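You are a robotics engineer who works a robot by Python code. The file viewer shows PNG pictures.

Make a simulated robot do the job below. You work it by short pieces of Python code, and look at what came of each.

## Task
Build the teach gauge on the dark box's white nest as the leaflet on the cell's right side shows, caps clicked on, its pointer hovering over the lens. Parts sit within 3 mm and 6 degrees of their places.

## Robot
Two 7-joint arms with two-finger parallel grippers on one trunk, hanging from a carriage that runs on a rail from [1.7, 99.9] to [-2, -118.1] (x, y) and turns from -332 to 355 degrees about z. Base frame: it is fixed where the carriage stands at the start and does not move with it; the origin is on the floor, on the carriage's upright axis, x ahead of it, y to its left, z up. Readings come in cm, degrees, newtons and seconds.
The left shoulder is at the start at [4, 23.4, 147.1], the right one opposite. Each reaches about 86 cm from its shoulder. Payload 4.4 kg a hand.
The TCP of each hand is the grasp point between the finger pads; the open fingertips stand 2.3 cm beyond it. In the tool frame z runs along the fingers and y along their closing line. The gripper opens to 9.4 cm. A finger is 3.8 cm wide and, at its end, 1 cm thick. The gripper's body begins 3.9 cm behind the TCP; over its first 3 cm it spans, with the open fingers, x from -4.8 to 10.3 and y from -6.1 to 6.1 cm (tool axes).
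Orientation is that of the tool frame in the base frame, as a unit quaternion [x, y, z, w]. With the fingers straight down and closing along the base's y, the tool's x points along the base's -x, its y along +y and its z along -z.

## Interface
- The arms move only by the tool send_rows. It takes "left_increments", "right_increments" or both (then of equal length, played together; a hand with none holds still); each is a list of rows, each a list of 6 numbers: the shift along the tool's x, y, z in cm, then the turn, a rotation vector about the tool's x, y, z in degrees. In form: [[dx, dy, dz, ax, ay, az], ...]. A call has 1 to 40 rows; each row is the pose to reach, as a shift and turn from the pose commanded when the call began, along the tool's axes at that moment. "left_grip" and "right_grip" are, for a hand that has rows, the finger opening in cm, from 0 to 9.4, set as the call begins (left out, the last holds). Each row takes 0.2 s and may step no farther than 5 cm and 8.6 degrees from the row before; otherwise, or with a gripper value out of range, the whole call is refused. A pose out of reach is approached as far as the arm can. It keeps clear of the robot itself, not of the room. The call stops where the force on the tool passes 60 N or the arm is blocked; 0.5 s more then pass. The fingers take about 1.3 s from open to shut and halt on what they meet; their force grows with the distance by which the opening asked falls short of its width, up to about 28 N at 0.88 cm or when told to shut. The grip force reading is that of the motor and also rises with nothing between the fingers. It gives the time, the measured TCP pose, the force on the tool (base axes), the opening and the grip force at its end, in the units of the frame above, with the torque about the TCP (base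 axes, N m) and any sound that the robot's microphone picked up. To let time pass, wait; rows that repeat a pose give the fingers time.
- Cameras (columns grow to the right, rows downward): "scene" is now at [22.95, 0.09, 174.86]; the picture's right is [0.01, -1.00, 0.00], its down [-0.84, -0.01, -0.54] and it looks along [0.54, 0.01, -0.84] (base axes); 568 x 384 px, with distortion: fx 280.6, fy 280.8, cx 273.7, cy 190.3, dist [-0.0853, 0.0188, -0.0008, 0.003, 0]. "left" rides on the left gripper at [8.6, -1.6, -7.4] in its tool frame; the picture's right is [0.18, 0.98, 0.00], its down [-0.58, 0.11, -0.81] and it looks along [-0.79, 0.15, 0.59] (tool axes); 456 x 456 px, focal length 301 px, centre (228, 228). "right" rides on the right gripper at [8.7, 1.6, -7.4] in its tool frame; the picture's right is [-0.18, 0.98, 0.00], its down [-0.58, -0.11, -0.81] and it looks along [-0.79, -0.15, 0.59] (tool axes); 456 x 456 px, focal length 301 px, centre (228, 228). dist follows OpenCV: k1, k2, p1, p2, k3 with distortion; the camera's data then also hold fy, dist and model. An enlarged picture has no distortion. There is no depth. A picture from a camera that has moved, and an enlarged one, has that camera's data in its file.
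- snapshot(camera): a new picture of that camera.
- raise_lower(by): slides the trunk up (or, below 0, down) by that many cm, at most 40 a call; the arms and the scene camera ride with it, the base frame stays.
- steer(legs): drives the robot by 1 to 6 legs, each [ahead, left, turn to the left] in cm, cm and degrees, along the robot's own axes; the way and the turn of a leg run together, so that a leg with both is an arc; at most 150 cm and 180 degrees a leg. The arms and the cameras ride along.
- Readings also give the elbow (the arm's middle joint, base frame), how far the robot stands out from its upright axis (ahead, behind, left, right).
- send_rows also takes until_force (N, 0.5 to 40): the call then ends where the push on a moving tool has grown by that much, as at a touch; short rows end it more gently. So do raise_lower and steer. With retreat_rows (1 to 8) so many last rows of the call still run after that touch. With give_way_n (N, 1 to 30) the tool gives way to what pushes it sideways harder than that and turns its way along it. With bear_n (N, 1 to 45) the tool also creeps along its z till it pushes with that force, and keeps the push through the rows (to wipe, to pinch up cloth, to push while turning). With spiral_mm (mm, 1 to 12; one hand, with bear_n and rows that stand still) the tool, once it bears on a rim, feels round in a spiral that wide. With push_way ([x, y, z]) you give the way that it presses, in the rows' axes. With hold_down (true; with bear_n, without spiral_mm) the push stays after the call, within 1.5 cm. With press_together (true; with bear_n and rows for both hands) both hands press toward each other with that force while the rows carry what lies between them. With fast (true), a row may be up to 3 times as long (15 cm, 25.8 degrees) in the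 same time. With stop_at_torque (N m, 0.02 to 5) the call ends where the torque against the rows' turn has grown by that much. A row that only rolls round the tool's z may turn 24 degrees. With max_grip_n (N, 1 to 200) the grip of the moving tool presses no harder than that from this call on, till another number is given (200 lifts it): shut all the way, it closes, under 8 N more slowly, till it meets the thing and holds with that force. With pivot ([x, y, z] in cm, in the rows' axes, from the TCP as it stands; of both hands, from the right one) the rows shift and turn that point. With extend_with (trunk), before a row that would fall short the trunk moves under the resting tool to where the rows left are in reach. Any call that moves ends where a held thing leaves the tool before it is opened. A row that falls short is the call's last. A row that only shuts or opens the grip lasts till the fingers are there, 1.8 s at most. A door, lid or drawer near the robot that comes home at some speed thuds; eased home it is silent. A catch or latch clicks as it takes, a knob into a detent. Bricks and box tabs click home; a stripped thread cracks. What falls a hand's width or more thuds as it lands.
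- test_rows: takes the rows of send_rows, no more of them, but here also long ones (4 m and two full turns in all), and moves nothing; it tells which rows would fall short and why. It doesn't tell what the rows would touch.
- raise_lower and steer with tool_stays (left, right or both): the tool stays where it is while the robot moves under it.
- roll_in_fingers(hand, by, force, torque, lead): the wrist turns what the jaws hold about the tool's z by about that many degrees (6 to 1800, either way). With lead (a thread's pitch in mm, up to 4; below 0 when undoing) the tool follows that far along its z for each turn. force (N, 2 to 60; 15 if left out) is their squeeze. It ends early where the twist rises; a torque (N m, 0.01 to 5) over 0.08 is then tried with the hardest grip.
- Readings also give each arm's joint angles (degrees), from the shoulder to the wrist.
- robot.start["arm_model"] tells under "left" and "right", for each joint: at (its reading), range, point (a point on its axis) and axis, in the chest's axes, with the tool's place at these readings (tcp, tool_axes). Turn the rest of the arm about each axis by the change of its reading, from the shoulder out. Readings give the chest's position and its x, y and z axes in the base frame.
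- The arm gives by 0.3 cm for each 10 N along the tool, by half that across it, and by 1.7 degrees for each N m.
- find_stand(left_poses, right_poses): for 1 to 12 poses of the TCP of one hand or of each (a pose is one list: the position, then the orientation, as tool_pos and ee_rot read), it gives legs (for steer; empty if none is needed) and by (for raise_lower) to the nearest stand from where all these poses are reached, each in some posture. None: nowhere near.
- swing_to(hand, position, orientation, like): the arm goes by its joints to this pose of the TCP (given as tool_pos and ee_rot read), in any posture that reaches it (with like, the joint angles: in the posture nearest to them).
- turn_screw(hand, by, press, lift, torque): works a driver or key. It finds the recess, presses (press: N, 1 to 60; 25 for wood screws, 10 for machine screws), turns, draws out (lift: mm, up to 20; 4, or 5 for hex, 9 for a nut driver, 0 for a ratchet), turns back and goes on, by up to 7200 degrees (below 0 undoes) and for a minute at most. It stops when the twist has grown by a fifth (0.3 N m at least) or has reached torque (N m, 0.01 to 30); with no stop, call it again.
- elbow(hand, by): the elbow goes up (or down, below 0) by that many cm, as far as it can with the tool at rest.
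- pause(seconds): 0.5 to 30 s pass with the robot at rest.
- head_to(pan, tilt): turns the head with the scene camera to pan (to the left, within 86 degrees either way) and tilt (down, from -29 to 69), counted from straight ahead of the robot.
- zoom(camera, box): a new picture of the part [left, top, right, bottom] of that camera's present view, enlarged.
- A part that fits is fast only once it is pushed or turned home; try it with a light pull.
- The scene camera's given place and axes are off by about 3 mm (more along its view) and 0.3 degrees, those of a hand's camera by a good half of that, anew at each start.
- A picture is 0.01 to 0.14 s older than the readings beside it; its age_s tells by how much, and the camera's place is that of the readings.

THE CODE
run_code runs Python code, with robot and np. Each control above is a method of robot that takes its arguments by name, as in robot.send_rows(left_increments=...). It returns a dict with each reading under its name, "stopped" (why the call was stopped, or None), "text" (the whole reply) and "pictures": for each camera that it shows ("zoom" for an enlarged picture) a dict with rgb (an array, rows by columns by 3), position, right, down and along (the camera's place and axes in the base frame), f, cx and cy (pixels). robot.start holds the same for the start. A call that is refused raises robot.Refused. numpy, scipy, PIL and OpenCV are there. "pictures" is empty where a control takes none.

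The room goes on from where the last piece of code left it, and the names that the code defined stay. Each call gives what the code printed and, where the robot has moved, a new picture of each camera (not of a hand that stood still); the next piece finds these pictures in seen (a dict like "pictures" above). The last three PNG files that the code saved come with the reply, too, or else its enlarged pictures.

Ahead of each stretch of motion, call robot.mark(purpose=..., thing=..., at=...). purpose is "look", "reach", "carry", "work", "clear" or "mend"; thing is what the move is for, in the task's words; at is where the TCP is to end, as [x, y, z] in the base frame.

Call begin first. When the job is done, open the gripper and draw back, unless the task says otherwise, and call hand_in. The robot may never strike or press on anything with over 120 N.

Request:
begin()

```text
The code runs in /workdir/runs/start0.
clock: 0.0
left_tool_pos: [40.78, 18.81, 131.58]
left_ee_rot: [0.001, 1.0, 0.0, 0.0]
left_force: [-0.2, 0.2, -0.4]
left_moment: [0.01, 0.0, 0.01]
left_width: 9.37
left_finger_force: 0.1
left_joint angles: [60.7, 42.6, -53.0, 127.3, 81.8, -115.1, 75.9]
left_elbow: [30.37, 46.89, 134.58]
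right_tool_pos: [36.47, -10.72, 124.11]
right_ee_rot: [0.0, 1.0, 0.0, -0.001]
right_force: [0.1, -0.4, -0.4]
right_moment: [0.02, -0.02, -0.03]
right_width: 9.4
right_finger_force: 0.1
right_joint angles: [65.4, 35.4, -75.9, 129.9, 74.1, -102.0, 90.4]
right_elbow: [33.98, -42.89, 134.28]
trunk travel left (down, up): [-60.8, 16.2]
robot x, y, heading: [-0.13, 0.23, -0.0]
stands out: [45.5, 9.4, 55.0, 49.8]
chest position: [0.02, 0.03, 147.14]
chest axes: [[1.0, 0.0, 0.0], [0.0, 1.0, 0.0], [0.0, 0.0, 1.0]]
head pan, tilt: [0.7, 57.5]
at 0 s; pictures: scene, right, left
```

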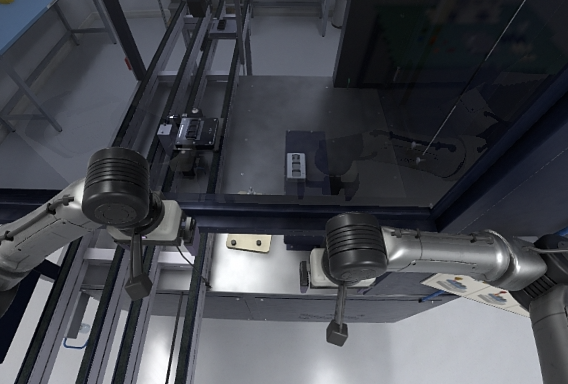

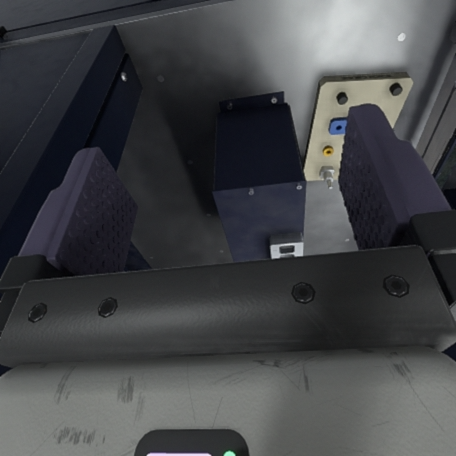

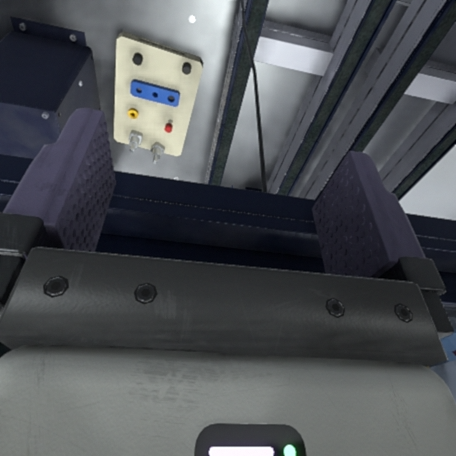

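```python
from PIL import Image
import json
print(robot.start.keys())
print(json.dumps(robot.start['arm_model'],default=lambda o:o.tolist())[:3000])
def save(p,name,scale=1):
    im=Image.fromarray(np.asarray(p['rgb']).astype('uint8'))
    if scale!=1: im=im.resize((int(im.width*scale),int(im.height*scale)),Image.LANCZOS)
    im.save(name)
for k,p in robot.start['pictures'].items():
    print(k,{a:b for a,b in p.items() if a!='rgb'})
save(robot.start['pictures']['scene'],'a.png',2.5)
z=robot.zoom(camera='scene',box=[400,240,568,354]);save(z['pictures']['zoom'],'b.png')
print({a:b for a,b in z['pictures']['zoom'].items() if a!='rgb'},z['pictures']['zoom']['rgb'].shape)
z=robot.zoom(camera='left',box=[90,20,240,170]);save(z['pictures']['zoom'],'c.png',2)
```

```text
dict_keys(['stopped', 'text', 'clock', 'left_tool_pos', 'left_ee_rot', 'left_force', 'left_moment', 'left_width', 'left_finger_force', 'left_joint angles', 'left_elbow', 'right_tool_pos', 'right_ee_rot', 'right_force', 'right_moment', 'right_width', 'right_finger_force', 'right_joint angles', 'right_elbow', 'trunk travel left (down, up)', 'robot x, y, heading', 'stands out', 'chest position', 'chest axes', 'head pan, tilt', 'pictures', 'arm_model'])
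{"left": {"at": [60.71, 42.62, -53.04, 127.26, 81.8, -115.13, 75.86], "range": [[-66.0, 170.0], [-23.0, 147.0], [-147.0, 147.0], [2.0, 144.0], [-164.0, 164.0], [-115.0, 115.0], [-172.0, 172.0]], "point": [[4.0, 16.14, 0.0], [4.0, 23.43, 0.0], [11.21, 31.04, -4.04], [30.43, 46.96, -12.67], [35.78, 38.38, -8.65], [40.68, 18.95, 0.75], [40.68, 18.95, -4.75]], "axis": [[0.0, -1.0, 0.0], [0.4892, 0.0, 0.8722], [-0.6418, -0.6772, 0.36], [-0.0359, -0.4424, -0.8961], [-0.2212, 0.878, -0.4246], [-0.9697, -0.2442, 0.0002], [0.0002, 0.0, 1.0]], "slides": [false, false, false, false, false, false, false], "tcp": [40.67, 18.95, -15.45], "tool_axes": [[-1.0, 0.0, 0.0002], [0.0, 1.0, 0.0], [-0.0002, 0.0, -1.0]]}, "right": {"at": [65.36, 35.39, -75.93, 129.95, 74.09, -102.0, 90.41], "range": [[-66.0, 170.0], [-23.0, 147.0], [-147.0, 147.0], [2.0, 144.0], [-164.0, 164.0], [-115.0, 115.0], [-172.0, 172.0]], "point": [[4.0, -16.14, 0.0], [4.0, -23.44, 0.0], [12.32, -29.94, -3.82], [33.66, -42.65, -12.77], [36.6, -32.27, -11.44], [36.45, -10.62, -6.83], [36.45, -10.62, -12.33]], "axis": [[0.0, -1.0, 0.0], [-0.4169, 0.0, -0.9089], [0.741, -0.5792, -0.3399], [0.2764, -0.1982, 0.9404], [-0.0066, 0.9781, 0.2081], [1.0, 0.0069, -0.0009], [-0.0009, 0.0001, -1.0]], "slides": [false, false, false, false, false, false, false], "tcp": [36.44, -10.62, -23.03], "tool_axes": [[-1.0, 0.0002, 0.0009], [0.0002, 1.0, 0.0001], [-0.0009, 0.0001, -1.0]]}}
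scene {'position': array([2.2950e+01, 9.0000e-02, 1.7486e+02]), 'right': array([ 0.012 , -0.9999,  0.    ]), 'down': array([-0.8429, -0.0101, -0.5379]), 'along': array([ 0.5379,  0.0065, -0.843 ]), 'f': 280.6, 'cx': 273.7, 'cy': 190.3, 'fy': 280.8, 'dist': array([-0.0853,  0.0188, -0.0008,  0.003 ,  0.    ]), 'model': 'radial', 'age_s': 0.051}
right {'position': array([ 27.92,  -9.09, 131.54]), 'right': array([ 1.831e-01,  9.831e-01, -2.000e-04]), 'down': array([ 0.5834, -0.1084,  0.8049]), 'along': array([ 0.7912, -0.1476, -0.5935]), 'f': 300.6, 'cx': 228.0, 'cy': 228.0, 'age_s': 0.03}
left {'position': array([ 32.06,  17.19, 139.  ]), 'right': array([-1.843e-01,  9.829e-01, -9.000e-04]), 'down': array([0.5814, 0.1098, 0.8061]), 'along': array([ 0.7924,  0.148 , -0.5917]), 'f': 300.6, 'cx': 228.0, 'cy': 228.0, 'age_s': 0.05}
{'position': array([2.2950e+01, 9.0000e-02, 1.7486e+02]), 'right': array([ 0.012 , -0.9999,  0.    ]), 'down': array([-0.8429, -0.0101, -0.5379]), 'along': array([ 0.5379,  0.0065, -0.843 ]), 'f': 831.0, 'cx': -380.2, 'cy': -149.0, 'age_s': 0.051} (383, 568, 3)
at 0 s; pictures: a.png, b.png, c.png
```

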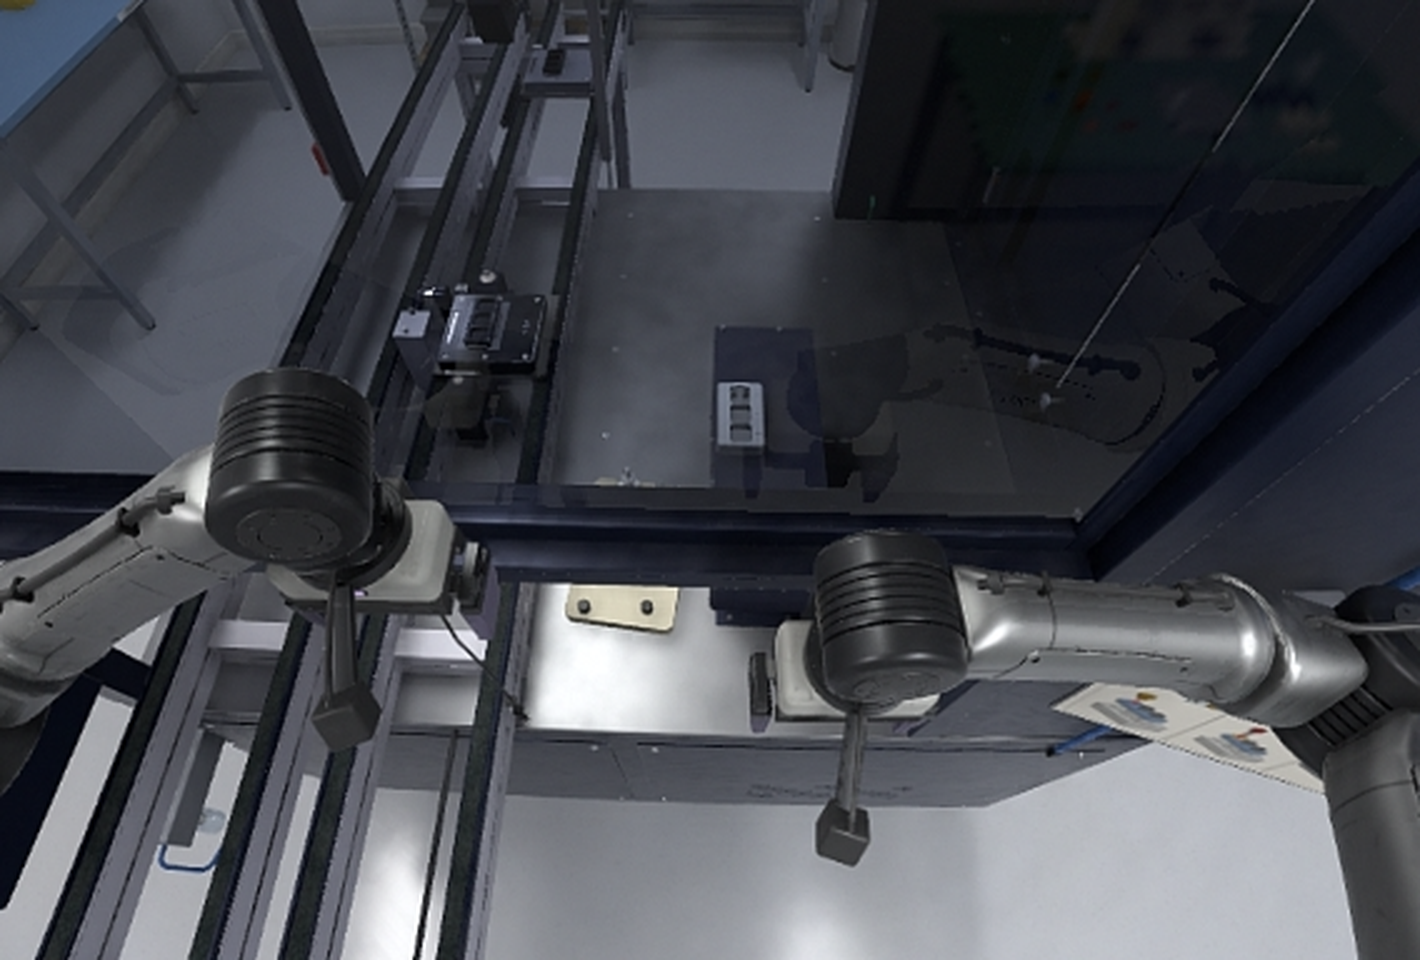

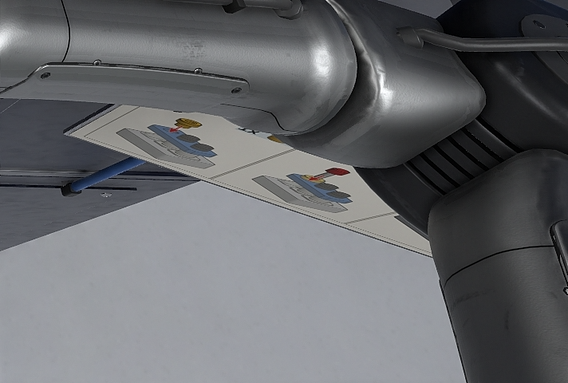

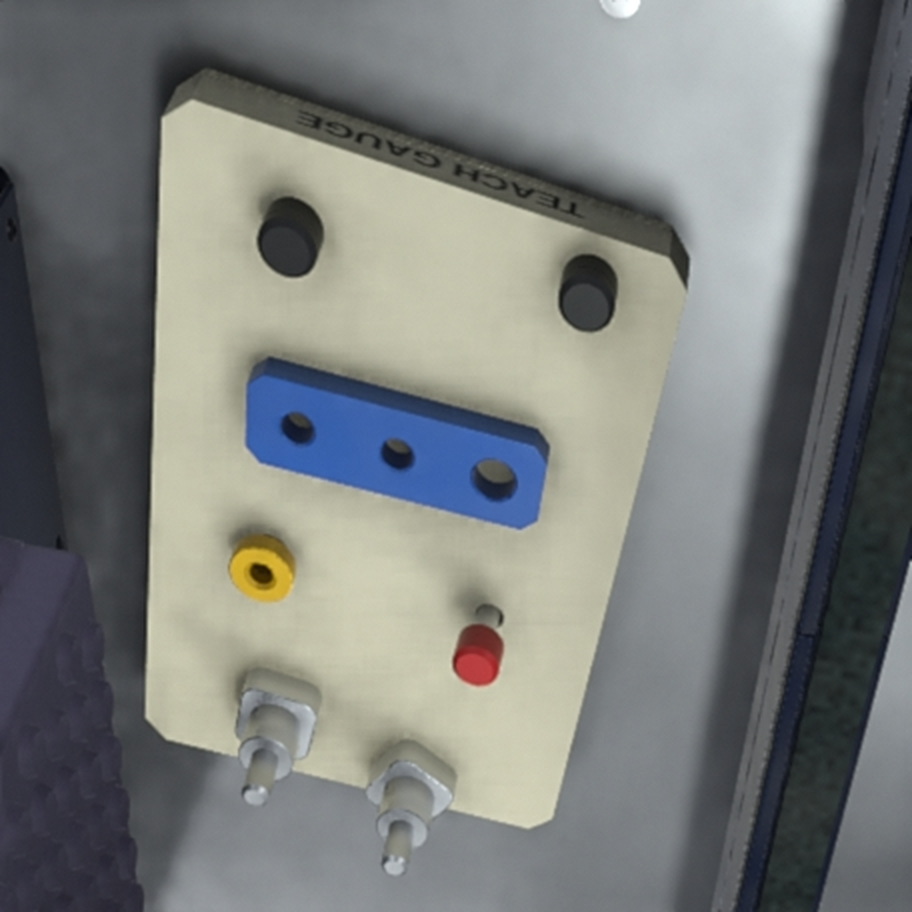

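```python
S0={}
def zm(cam,box,name=None,scale=2):
    p=robot.zoom(camera=cam,box=box)['pictures']['zoom']
    if name: save(p,name,scale)
    return p
S0['nest']=zm('scene',[255,125,355,192],'a.png')
S0['rnest']=zm('right',[200,70,420,290],'b.png')
S0['tray']=z['pictures']['zoom']
S0['scene_tray']=zm('scene',[200,180,320,261],'c.png')
```

```text
at 0 s; pictures: a.png, b.png, c.png
```

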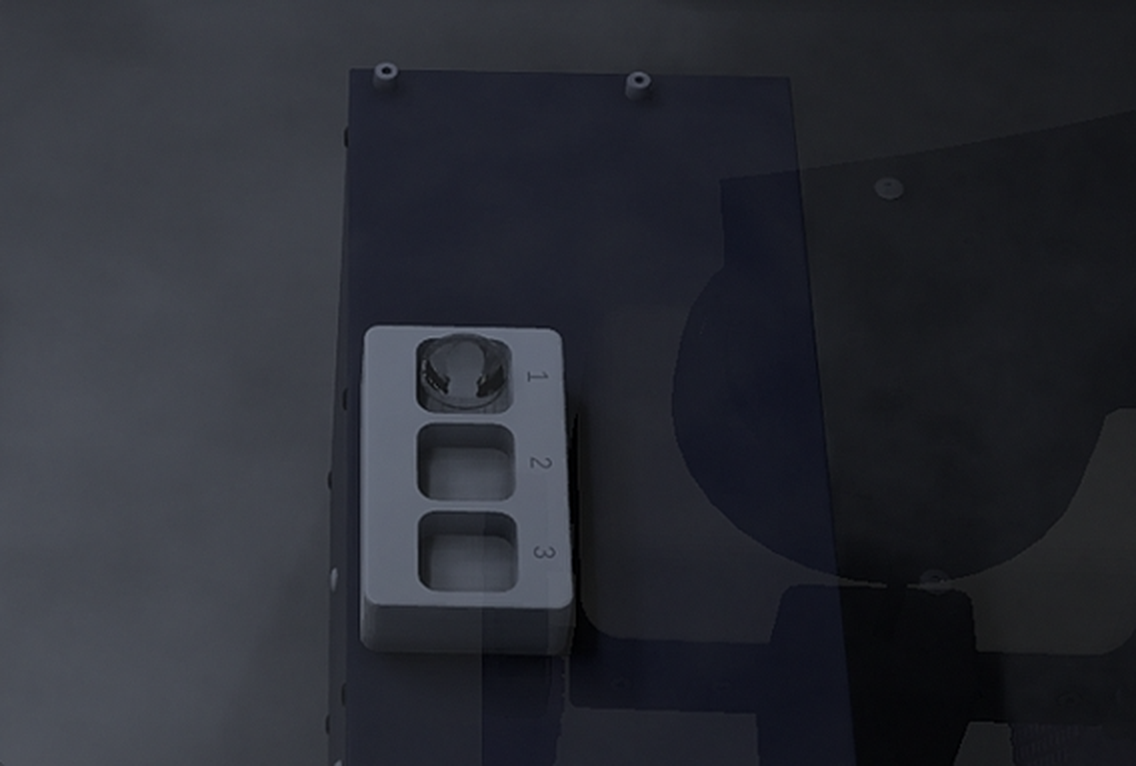

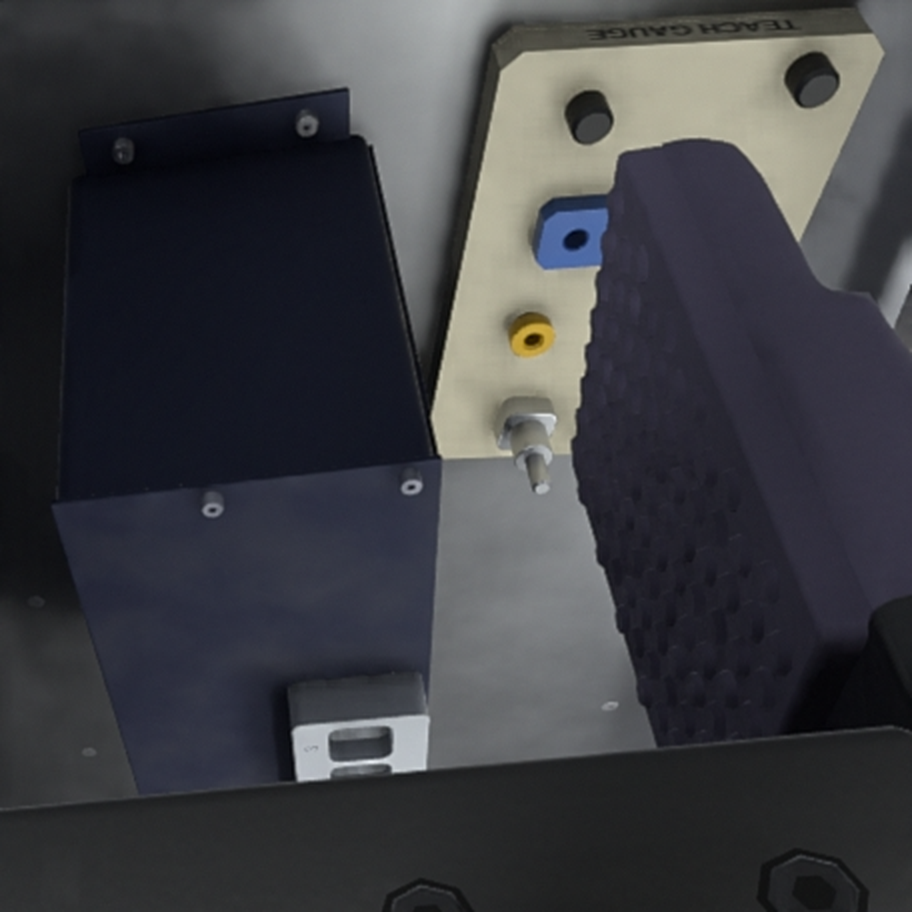

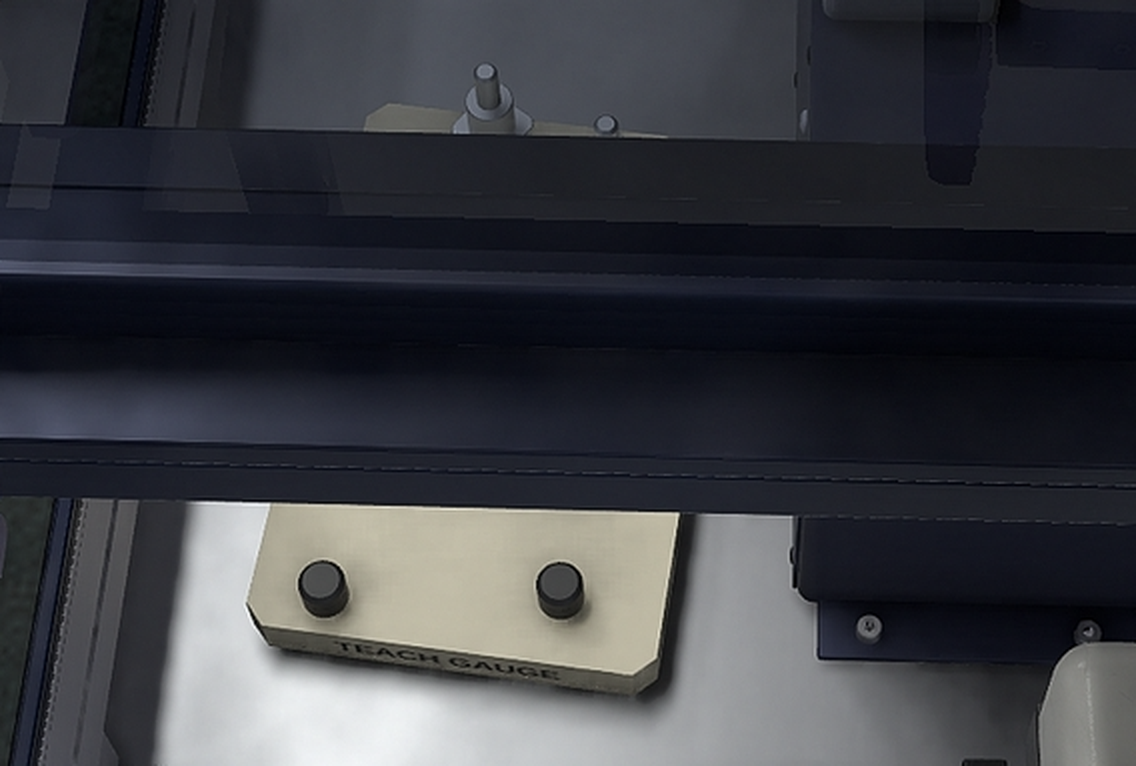

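```python
import cv2
from scipy.spatial.transform import Rotation as R, Slerp
from scipy.optimize import least_squares
np.set_printoptions(precision=2,suppress=True,linewidth=150)
def ray(p,u,v,s=1):
    u=(u+0.5)/s-0.5; v=(v+0.5)/s-0.5
    if 'dist' in p and p['dist'] is not None:
        K=np.array([[p['f'],0,p['cx']],[0,p.get('fy',p['f']),p['cy']],[0,0,1.]])
        x,y=cv2.undistortPoints(np.array([[[u,v]]],float),K,np.array(p['dist'],float))[0,0]
    else:
        x=(u-p['cx'])/p['f']; y=(v-p['cy'])/p['f']
    d=np.array(p['along'])+x*np.array(p['right'])+y*np.array(p['down'])
    return np.array(p['position'],float),d/np.linalg.norm(d)
def tri(*rs):
    A=np.zeros((3,3));b=np.zeros(3)
    for o,d in rs:
        M=np.eye(3)-np.outer(d,d);A+=M;b+=M@o
    X=np.linalg.solve(A,b)
    return X,[round(float(np.linalg.norm(np.cross(X-o,d))),2) for o,d in rs]
def onz(r,z):
    o,d=r;return o+d*(z-o[2])/d[2]
def onx(r,x):
    o,d=r;return o+d*(x-o[0])/d[0]
def ony(r,y):
    o,d=r;return o+d*(y-o[1])/d[1]
def proj(p,X,s=1):
    X=np.atleast_2d(np.array(X,float))-np.array(p['position'])
    zc=X@np.array(p['along']);x=X@np.array(p['right'])/zc;y=X@np.array(p['down'])/zc
    if 'dist' in p and p['dist'] is not None:
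        k1,k2,p1,p2,k3=p['dist'];r2=x*x+y*y;g=1+k1*r2+k2*r2**2+k3*r2**3
        x,y=x*g+2*p1*x*y+p2*(r2+2*x*x),y*g+p1*(r2+2*y*y)+2*p2*x*y
    uv=np.stack([p['f']*x+p['cx'],p.get('fy',p['f'])*y+p['cy']],1)
    return ((uv+0.5)*s-0.5).squeeze()
L,Rr,Sc=S0['tray'],S0['rnest'],S0['scene_tray']
print('capR',tri(ray(L,289,248,2),ray(Rr,591,124,2),ray(Sc,560,580,2)))
print('capL',tri(ray(L,587,305,2),ray(Rr,817,88,2),ray(Sc,322,579,2)))
print('postR',tri(ray(L,255,796,2),ray(Rr,542,487,2),ray(Sc,606,123,2)))
print('postL',tri(ray(L,394,865,2),ray(Sc,485,71,2)))
print('bush',tri(ray(L,261,573,2),ray(Rr,533,339,2)))
print('hole',tri(ray(L,297,428,2),ray(Rr,576,239,2)))
print('nest3',tri(ray(S0['nest'],468,551,2),ray(Rr,360,744,2)))
P=robot.start['pictures']
save(P['left'],'a.png',2);save(P['right'],'b.png',2)
```

```text
capR (array([60.99,  5.69, 81.18]), [0.23, 0.16, 0.2])
capL (array([60.86, 14.72, 81.44]), [0.25, 0.14, 0.19])
postR (array([78.68,  4.32, 85.68]), [0.22, 0.19, 0.25])
postL (array([80.08,  9.38, 87.08]), [0.02, 0.02])
bush (array([72.54,  4.05, 81.18]), [0.15, 0.15])
hole (array([66.86,  5.56, 81.16]), [0.15, 0.15])
nest3 (array([ 76.55,  -6.81, 101.43]), [0.23, 0.23])
at 0 s; pictures: a.png, b.png
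```

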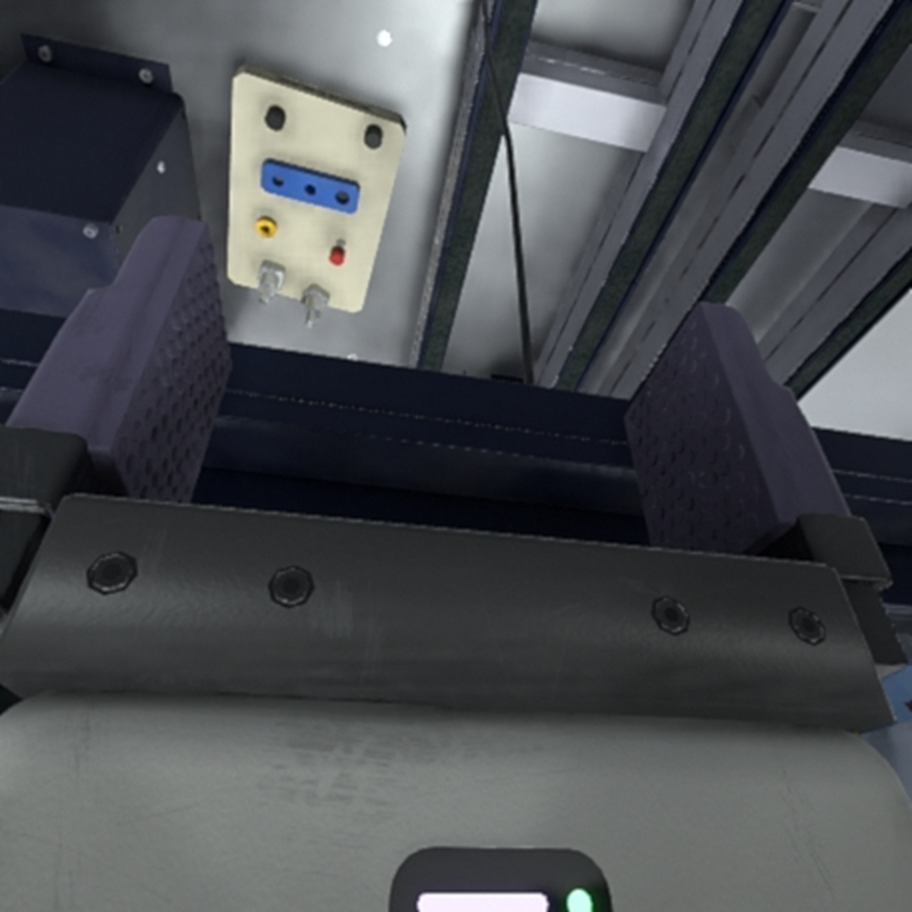

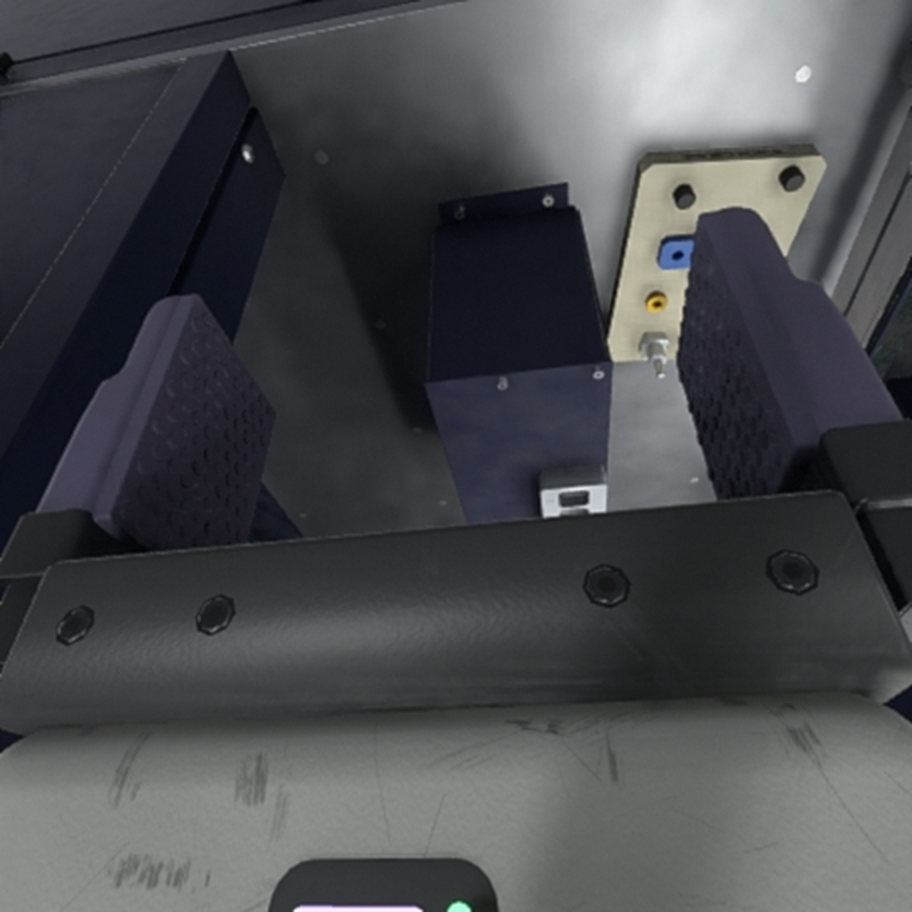

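```python
def plane(p,a,b,s=1):
    o,d1=ray(p,*a,s);_,d2=ray(p,*b,s);n=np.cross(d1,d2);return o,n/np.linalg.norm(n)
def hit(r,pl):
    o,d=r;q,n=pl;return o+d*((q-o)@n)/(d@n)
pl=plane(Sc,(0,496),(1130,523),2)
for uv in [(235,345),(400,365),(620,398),(900,440)]:
    print(hit(ray(P['left'],*uv,2),pl))
# table points
for uv in [(229,50),(286,176),(460,2),(440,203),(567,183)]:
    print('tab',onz(ray(P['right'],*uv,2),78))
for uv in [(426,383),(611,360)]:
    print('boxtop',onz(ray(P['right'],*uv,2),99))
for uv in [(530,727),(905,735),(598,190),(832,192),(835,217)]:
    print('tab',onz(ray(P['scene'],*uv,2.5),78))
for uv in [(1053,706),(1322,792),(1090,684)]:
    print('leaf',ony(ray(P['scene'],*uv,2.5),-50),onx(ray(P['scene'],*uv,2.5),46))
for uv in [(1085,540),(1100,580),(1420,150),(1420,240)]:
    print('frame',onx(ray(P['scene'],*uv,2.5),46))
```

```text
[ 43.76  13.54 127.48]
[ 43.91  17.83 127.26]
[ 43.95  24.21 127.37]
[ 44.01  33.42 127.54]
tab [ 43.33 -30.09  78.  ]
tab [ 53.73 -29.86  78.  ]
tab [ 43.56 -11.76  78.  ]
tab [ 58.92 -16.49  78.  ]
tab [59.13 -4.49 78.  ]
boxtop [ 61.34 -17.75  99.  ]
boxtop [61.44 -3.58 99.  ]
tab [44.32 21.37 78.  ]
tab [ 43.84 -29.2   78.  ]
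tab [161.29  21.52  78.  ]
tab [161.19 -31.31  78.  ]
tab [152.22 -30.99  78.  ]
leaf [ 47.3  -50.    79.09] [ 46.   -47.33  84.19]
leaf [ 30.26 -50.   117.9 ] [  46.   -157.8    -4.68]
leaf [ 47.31 -50.    89.5 ] [ 46.   -47.3   94.11]
frame [ 46.   -28.45 130.74]
frame [ 46.   -33.16 123.77]
frame [ 46.   -26.38 161.35]
frame [ 46.   -29.97 157.45]
at 0 s; pictures: none, as the robot has not moved
```

```python
robot.mark(purpose='look',thing='leaflet',at=[36.5,-10.7,124.1])
r=robot.head_to(pan=-65,tilt=48)
print(r['text'])
S1=robot.snapshot(camera='scene')['pictures']['scene']
print({a:b for a,b in S1.items() if a!='rgb'})
save(S1,'a.png',2.5)
t=robot.test_rows(left_increments=[[8,0,0,0,0,0],[8,10,20,0,0,0]])
print(t)
print(robot.find_stand(left_poses=[[82.5,-6.8,114,0,1,0,0],[76.5,-6.8,106,0,1,0,0],[61,14.7,82,0,1,0,0],[80,9,86,0,1,0,0]]))
print(robot.find_stand(right_poses=[[82.5,-6.8,114,0,1,0,0],[76.5,-6.8,106,0,1,0,0],[61,14.7,82,0,1,0,0],[80,9,86,0,1,0,0]]))
```

```text
clock: 1.8
left_tool_pos: [40.78, 18.81, 131.58]
left_ee_rot: [0.001, 1.0, 0.0, 0.0]
left_force: [0.2, 0.3, -0.3]
left_moment: [0.01, -0.01, 0.01]
left_width: 9.37
left_finger_force: 0.0
left_joint angles: [60.7, 42.6, -53.0, 127.3, 81.8, -115.1, 75.9]
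left_elbow: [30.37, 46.89, 134.58]
right_tool_pos: [36.47, -10.71, 124.11]
right_ee_rot: [0.0, 1.0, 0.0, -0.001]
right_force: [0.7, -0.8, -0.2]
right_moment: [-0.03, -0.02, 0.01]
right_width: 9.4
right_finger_force: 0.0
right_joint angles: [65.4, 35.4, -75.9, 129.9, 74.1, -102.0, 90.4]
right_elbow: [33.98, -42.89, 134.28]
trunk travel left (down, up): [-60.8, 16.2]
robot x, y, heading: [-0.13, 0.23, -0.0]
stands out: [45.5, 9.4, 55.0, 49.8]
chest position: [0.02, 0.03, 147.14]
chest axes: [[1.0, 0.0, 0.0], [0.0, 1.0, 0.0], [0.0, 0.0, 1.0]]
head pan, tilt: [-64.9, 48.0]
{'position': array([ 19.34,  -7.13, 176.09]), 'right': array([-0.91, -0.42,  0.  ]), 'down': array([-0.31,  0.67, -0.67]), 'along': array([ 0.28, -0.61, -0.74]), 'f': 280.6, 'cx': 273.7, 'cy': 190.3, 'fy': 280.8, 'dist': array([-0.09,  0.02, -0.  ,  0.  ,  0.  ]), 'model': 'radial', 'age_s': 0.042}
{'stopped': None, 'text': 'every row is in reach', 'every row is in reach': '', 'pictures': {}}
{'stopped': None, 'text': 'legs: [[-0.03, -1.67, 0.0], [0.0, 0.0, -60.0]]\nby: -30.0', 'legs': [[-0.03, -1.67, 0.0], [0.0, 0.0, -60.0]], 'by': -30.0, 'pictures': {}}
{'stopped': None, 'text': 'legs: [[0.1, 5.82, 0.0], [0.0, 0.0, 60.0]]\nby: -30.0', 'legs': [[0.1, 5.82, 0.0], [0.0, 0.0, 60.0]], 'by': -30.0, 'pictures': {}}
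at 2 s; pictures: scene, a.png
```

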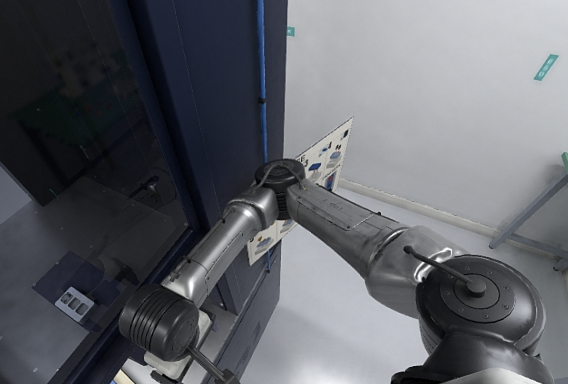

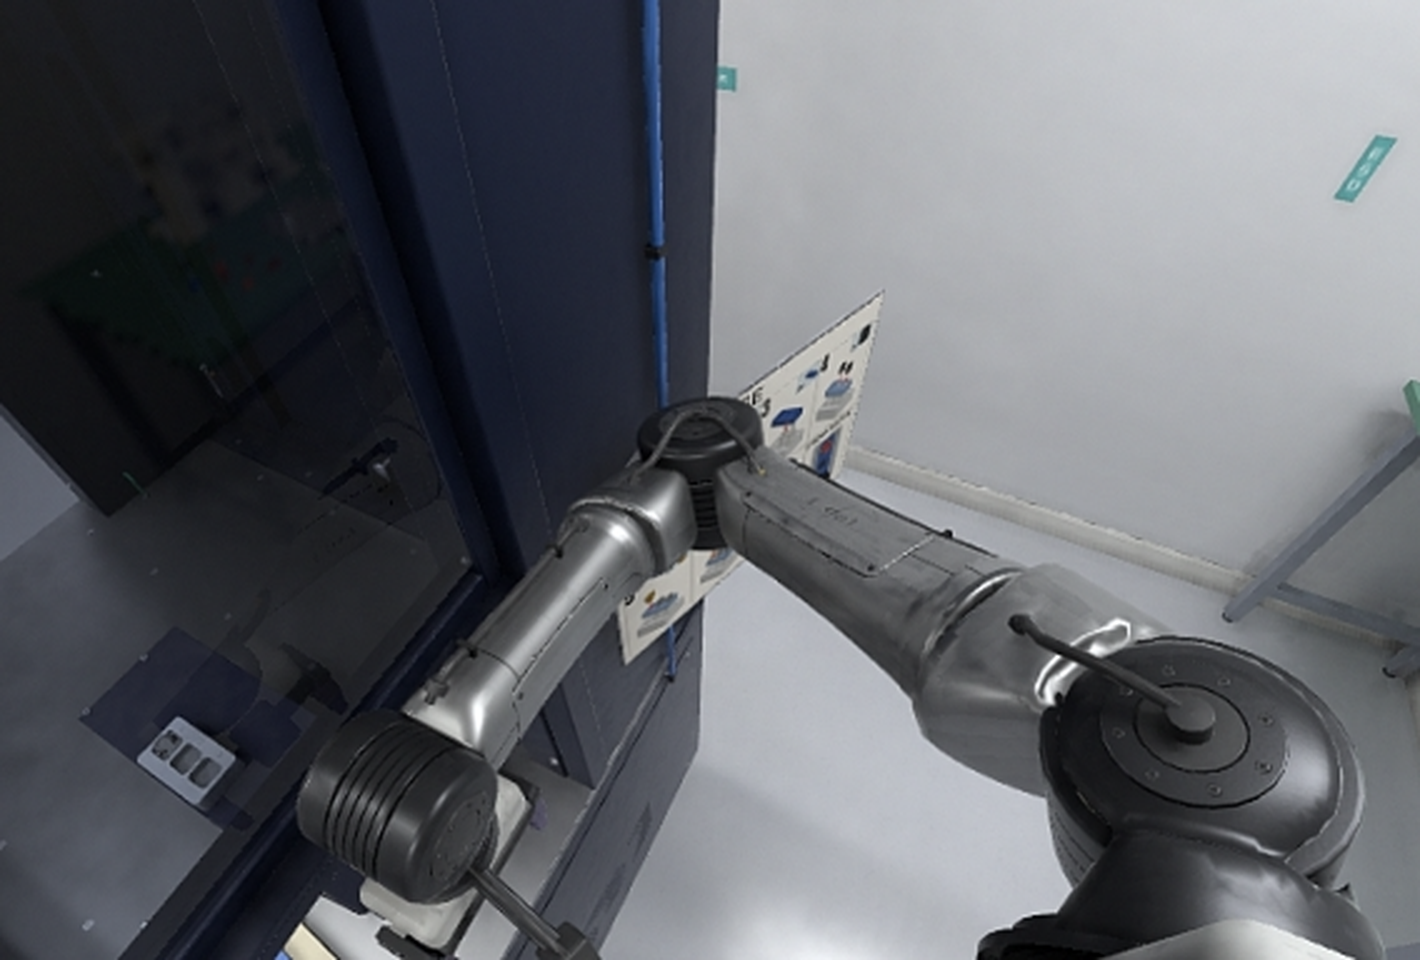

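```python
print('leaf BL',tri(ray(P['scene'],1053,706,2.5),ray(S1,625,665,2.5)))
X=tri(ray(P['scene'],1053,706,2.5),ray(S1,625,665,2.5))[0]
b=onz(ray(P['scene'],1322,792,2.5),X[2]);print(b)
n=np.cross(b-X,[0,0,1]);n/=np.linalg.norm(n)
print('leaf TR',hit(ray(S1,884,291,2.5),(X,n)))
print('beam corner',tri(ray(P['scene'],1078,513,2.5),ray(S1,467,562,2.5)))
pl=plane(Sc,(0,496),(1130,523),2)
for uv in [(285,930),(265,953),(315,897)]:
    print(hit(ray(S1,*uv,2.5),pl))
S0['leaf1']=zm('scene',[230,110,400,270],'a.png')
S0['nest1']=zm('scene',[25,270,125,337],'b.png')
S0['beam1']=zm('scene',[60,200,300,383],'c.png')
```

```text
leaf BL (array([ 41.75, -38.54, 101.04]), [0.04, 0.04])
[ 32.43 -64.82 101.04]
leaf TR [ 27.79 -77.89 132.03]
beam corner (array([ 47.91, -28.16, 131.44]), [0.07, 0.07])
[ 39.01  -3.38 137.85]
[ 38.23  -2.42 139.68]
[ 40.73  -4.99 133.86]
at 2 s; pictures: a.png, b.png, c.png
```

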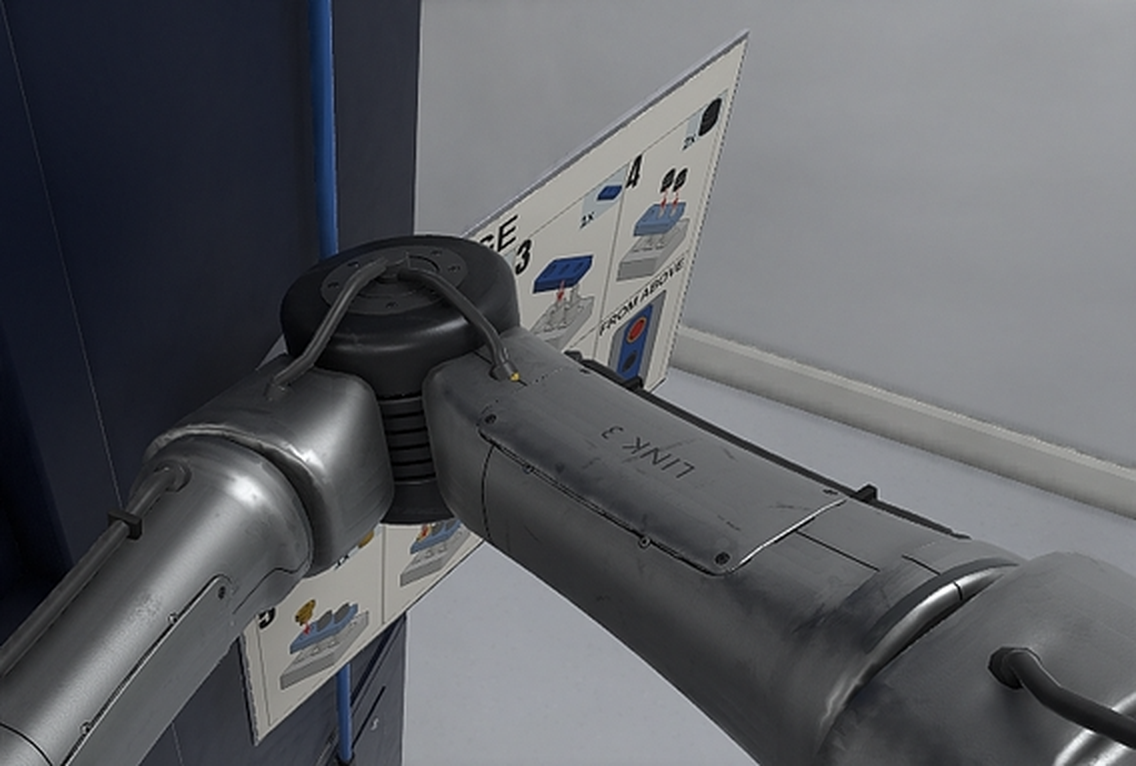

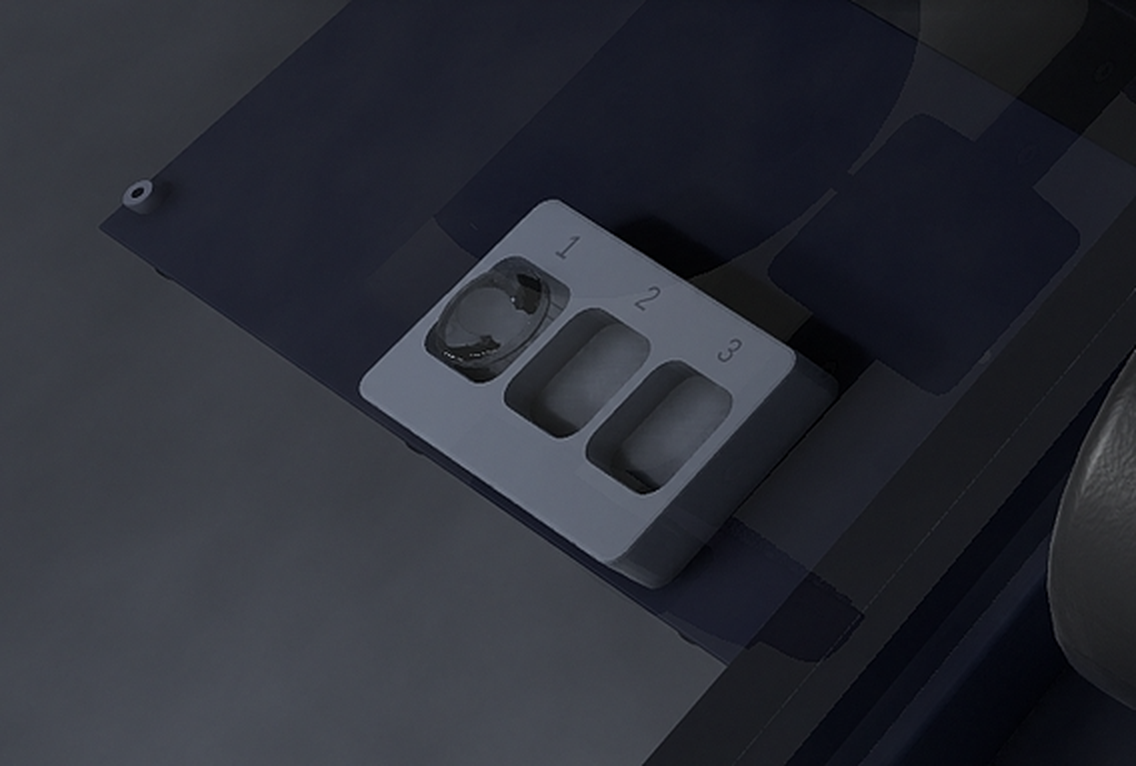

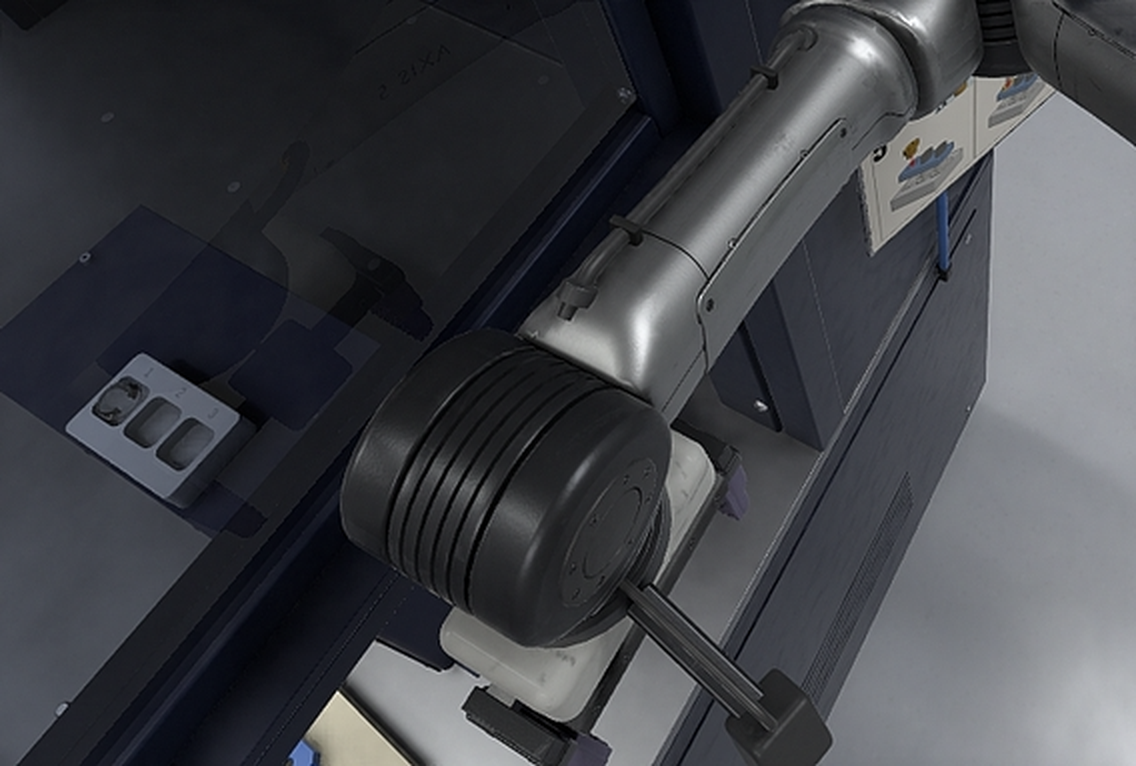

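```python
pl=plane(P['scene'],(497,680),(455,940),2.5)
for uv in [(512,30),(432,360)]:
    print('belt1',hit(ray(P['left'],*uv,2),pl))
pl=plane(P['scene'],(307,640),(205,940),2.5)
for uv in [(760,20),(570,380)]:
    print('belt2',hit(ray(P['left'],*uv,2),pl))
print('leftpost',onx(ray(P['scene'],100,682,2.5),54),onx(ray(P['scene'],5,905,2.5),44),onz(ray(P['scene'],100,682,2.5),78),onz(ray(P['scene'],5,905,2.5),78))
N0,N1=S0['nest'],S0['nest1']
for a,b in [((537,377),(567,247)),((540,463),(646,297)),((544,552),(729,349))]:
    print(tri(ray(N0,*a,2),ray(N1,*b,2)))
print(tri(ray(N0,544,552,2),ray(N1,729,349,2),ray(Rr,310,749,2)))
for uv in [(416,376),(512,376),(464,338),(464,414),(417,462),(515,462),(466,423),(466,501),(418,551),(518,551),(468,511),(468,591)]:
    print(uv,onz(ray(N0,*uv,2),101.4))
AM=robot.start['arm_model']
def rotm(a,t):
    a=np.array(a,float);a/=np.linalg.norm(a);K=np.array([[0,-a[2],a[1]],[a[2],0,-a[0]],[-a[1],a[0],0]])
    return np.eye(3)+np.sin(t)*K+(1-np.cos(t))*K@K
def fk(h,q,chest=(0,0,0),head=0):
    m=AM[h];Rm=rotm([0,0,1],np.radians(head));t=np.array(chest,float);pts=[];axs=[]
    for i in range(7):
        p=np.array(m['point'][i]);pts.append(Rm@p+t);axs.append(Rm@np.array(m['axis'][i]))
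        Ri=rotm(m['axis'][i],np.radians(q[i]-m['at'][i]))
        t=t+Rm@(p-Ri@p);Rm=Rm@Ri
    return Rm@np.array(m['tcp'])+t,Rm@np.array(m['tool_axes']).T,np.array(pts),np.array(axs)
for h in ['left','right']:
    o=fk(h,[0]*7);print(*o,sep='\n')
```

```text
belt1 [48.42 24.44 86.54]
belt1 [85.1  23.97 84.88]
belt2 [ 23.51  -0.21 175.3 ]
belt2 [-18.83  -6.6  190.7 ]
leftpost [ 54.   106.89  54.81] [  44.   -496.84  731.47] [48.   86.26 78.  ] [19.29 86.57 78.  ]
(array([84.22, -9.05, 99.96]), [0.1, 0.1])
(array([81.01, -9.02, 99.89]), [0.12, 0.12])
(array([77.82, -9.01, 99.74]), [0.11, 0.11])
(array([ 76.61,  -9.01, 101.41]), [0.26, 0.05, 0.26])
(416, 376) [ 82.91  -5.24 101.4 ]
(512, 376) [ 82.94  -8.1  101.4 ]
(464, 338) [ 84.39  -6.72 101.4 ]
(464, 414) [ 81.49  -6.63 101.4 ]
(417, 462) [ 79.69  -5.2  101.4 ]
(515, 462) [ 79.72  -8.06 101.4 ]
(466, 423) [ 81.15  -6.68 101.4 ]
(466, 501) [ 78.29  -6.59 101.4 ]
(418, 551) [ 76.48  -5.15 101.4 ]
(518, 551) [ 76.51  -8.02 101.4 ]
(468, 511) [ 77.93  -6.63 101.4 ]
(468, 591) [ 75.09  -6.54 101.4 ]
[  4.    23.44 -86.21]
[[-1.  0.  0.]
 [ 0.  1.  0.]
 [-0.  0. -1.]]
[[  4.    16.14   0.  ]
 [  4.    23.43   0.  ]
 [  4.    23.43 -11.23]
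 [  7.13  23.43 -37.46]
 [  4.    23.43 -47.88]
 [  4.01  23.44 -70.01]
 [  4.01  23.44 -75.51]]
[[ 0. -1.  0.]
 [ 1.  0.  0.]
 [-0. -0.  1.]
 [-0. -1. -0.]
 [ 0. -0.  1.]
 [-0. -1.  0.]
 [-0. -0.  1.]]
[  3.99 -23.45 -86.19]
[[-1. -0. -0.]
 [-0.  1. -0.]
 [ 0. -0. -1.]]
[[  4.   -16.14   0.  ]
 [  4.   -23.44   0.  ]
 [  4.   -23.44 -11.23]
 [  7.12 -23.44 -37.44]
 [  4.   -23.45 -47.85]
 [  4.   -23.44 -69.99]
 [  4.   -23.45 -75.49]]
[[ 0. -1.  0.]
 [-1.  0.  0.]
 [-0. -0. -1.]
 [-0. -1.  0.]
 [-0. -0. -1.]
 [ 0. -1.  0.]
 [-0. -0. -1.]]
at 2 s; pictures: none, as the robot has not moved
```

```python
pl=plane(P['scene'],(497,680),(455,940),2.5)
print('belt1',hit(ray(P['right'],897,310,2),pl))
print('cam cube',onz(ray(P['scene'],852,866,2.5),132.5),onz(ray(P['scene'],843,835,2.5),133),onz(ray(P['scene'],816,849,2.5),132.5))
print('table foot',onz(ray(S1,1228,618,2.5),0))
def Rz(yaw,tilt=0):
    return rotm([0,0,1],np.radians(yaw))@rotm([0,1,0],np.radians(-tilt))@np.diag([-1.,1,-1])
def ik(h,q,pos,Rt,chest,head,it=60):
    q=np.array(q,float);lo,hi=np.array(AM[h]['range']).T
    for k in range(it):
        p,Rm,pts,axs=fk(h,q,chest,head)
        e=np.r_[(pos-p)/100,R.from_matrix(Rt@Rm.T).as_rotvec()*0.3]
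        if np.linalg.norm(e)<1e-5:break
        J=np.vstack([np.cross(axs,p-pts).T/100,axs.T*0.3])
        for _ in range(2):
            dq=J.T@np.linalg.solve(J@J.T+1e-5*np.eye(6),e)
            bad=((q>=hi)&(dq>0))|((q<=lo)&(dq<0))
            if not bad.any():break
            J[:,bad]=0
        dq=np.degrees(dq);dq*=min(1,5/max(abs(dq).max(),1e-9))
        q=np.clip(q+dq,lo,hi)
    return q,np.linalg.norm(e)*100,pts[3]
q0=robot.start['left_joint angles']
q1,e,el=ik('left',q0,np.array([30,36,131.]),Rz(50),(0,0,147.1),0);print(q1,e,el)
for head,y0,cz in [(-50,-5,113),(-45,-5,113),(-60,-2,115)]:
    print(head,y0,cz);q=q1
    for pos,yaw in [((60,8,95),0),((79,4.3,84),0),((79,4.3,108),0),((76.5,-6.6,108),0),((82.9,-6.6,112),0),((67,9,108),84),((67,9,82.5),84),((61,14.7,82.5),0),((61,5.7,82.5),0)]:
        q,e,el=ik('left',q,np.array(pos),Rz(yaw),(0,y0,cz),head);print(pos,q.round(0),round(e,2),el)
```

```text
belt1 [70.12 23.19 88.99]
cam cube [ 25.11  -8.87 132.5 ] [ 26.62  -8.43 133.  ] [ 25.96  -6.98 132.5 ]
table foot [ -83.35 -167.54    0.  ]
[ 41.33  86.51 -39.77 142.35  89.68 -93.06 104.6 ] 1.3455364979607133e-06 [  8.62  60.7  145.48]
-50 -5 113
(60, 8, 95) [ 38. 111. -56. 122.  97. -68.  65.] 0.0 [ 44.42  34.25 122.93]
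(79, 4.3, 84) [ 40.  77. -49.  73.  83. -80.  43.] 0.0 [ 53.48  23.8  106.37]
(79, 4.3, 108) [  67.   77.  -40.   74.   77. -115.   42.] 0.0 [ 54.89  22.09 111.1 ]
(76.5, -6.6, 108) [  76.   68.  -50.   77.   78. -115.   55.] 0.0 [ 56.94  16.08 111.07]
(82.9, -6.6, 112) [  92.   59.  -61.   52.   71. -115.   39.] 0.0 [ 57.89  10.16 115.42]
(67, 9, 108) [  79.   99.  -62.  105.   96. -106.  141.] 0.0 [ 47.2   33.39 115.09]
(67, 9, 82.5) [ 64.  96. -91. 103.  87. -64. 141.] 0.0 [ 48.73  31.83 113.37]
(61, 14.7, 82.5) [ 61. 107. -94. 114.  84. -57.  58.] 0.0 [ 44.04  36.07 116.73]
(61, 5.7, 82.5) [ 62.  97. -90. 115.  80. -64.  71.] 0.0 [ 48.56  32.02 113.59]
-45 -5 113
(60, 8, 95) [ 37. 101. -47. 120.  93. -77.  67.] 0.0 [ 44.7   36.01 118.34]
(79, 4.3, 84) [ 45.  68. -45.  70.  75. -86.  41.] 0.0 [ 52.57  23.34 103.04]
(79, 4.3, 108) [  76.   69.  -48.   71.   75. -115.   41.] 0.0 [ 54.61  21.77 111.2 ]
(76.5, -6.6, 108) [  80.   59.  -53.   73.   76. -115.   53.] 0.0 [ 56.31  15.58 111.17]
(82.9, -6.6, 112) [  93.   49.  -59.   45.   67. -114.   36.] 0.0 [ 56.86   8.97 116.  ]
(67, 9, 108) [  76.   91.  -58.  102.   94. -108.  141.] 0.0 [ 47.73  33.41 114.07]
(67, 9, 82.5) [ 57.  89. -80. 101.  85. -68. 142.] 0.0 [ 48.32  32.68 111.37]
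(61, 14.7, 82.5) [ 54. 100. -84. 112.  84. -60.  59.] 0.0 [ 43.95  37.1  115.35]
(61, 5.7, 82.5) [ 56.  89. -80. 113.  80. -68.  71.] 0.0 [ 48.13  32.92 111.47]
-60 -2 115
(60, 8, 95) [ 40. 122. -70. 125.  97. -56.  66.] 0.0 [ 46.15  31.72 128.95]
(79, 4.3, 84) [ 38.  91. -65.  77.  97. -64.  45.] 0.0 [ 55.97  22.91 114.07]
(79, 4.3, 108) [  50.   97.  -41.   81.   93. -100.   46.] 0.0 [ 54.57  25.22 118.31]
(76.5, -6.6, 108) [  56.   81.  -34.   84.   82. -111.   59.] 0.0 [ 57.98  17.82 112.78]
(82.9, -6.6, 112) [  83.   73.  -54.   62.   73. -115.   44.] 0.0 [ 59.41  12.13 115.27]
(67, 9, 108) [ 71. 115. -64. 109. 100. -96. 141.] 0.0 [ 46.65  34.34 120.52]
(67, 9, 82.5) [  66.  106. -101.  105.   87.  -55.  144.] 0.0 [ 50.89  30.52 117.34]
(61, 14.7, 82.5) [  61.  115. -105.  115.   83.  -48.   61.] 0.0 [ 46.71  34.25 120.68]
(61, 5.7, 82.5) [ 63. 105. -99. 117.  79. -55.  75.] 0.0 [ 51.02  30.33 117.76]
at 2 s; pictures: none, as the robot has not moved
```

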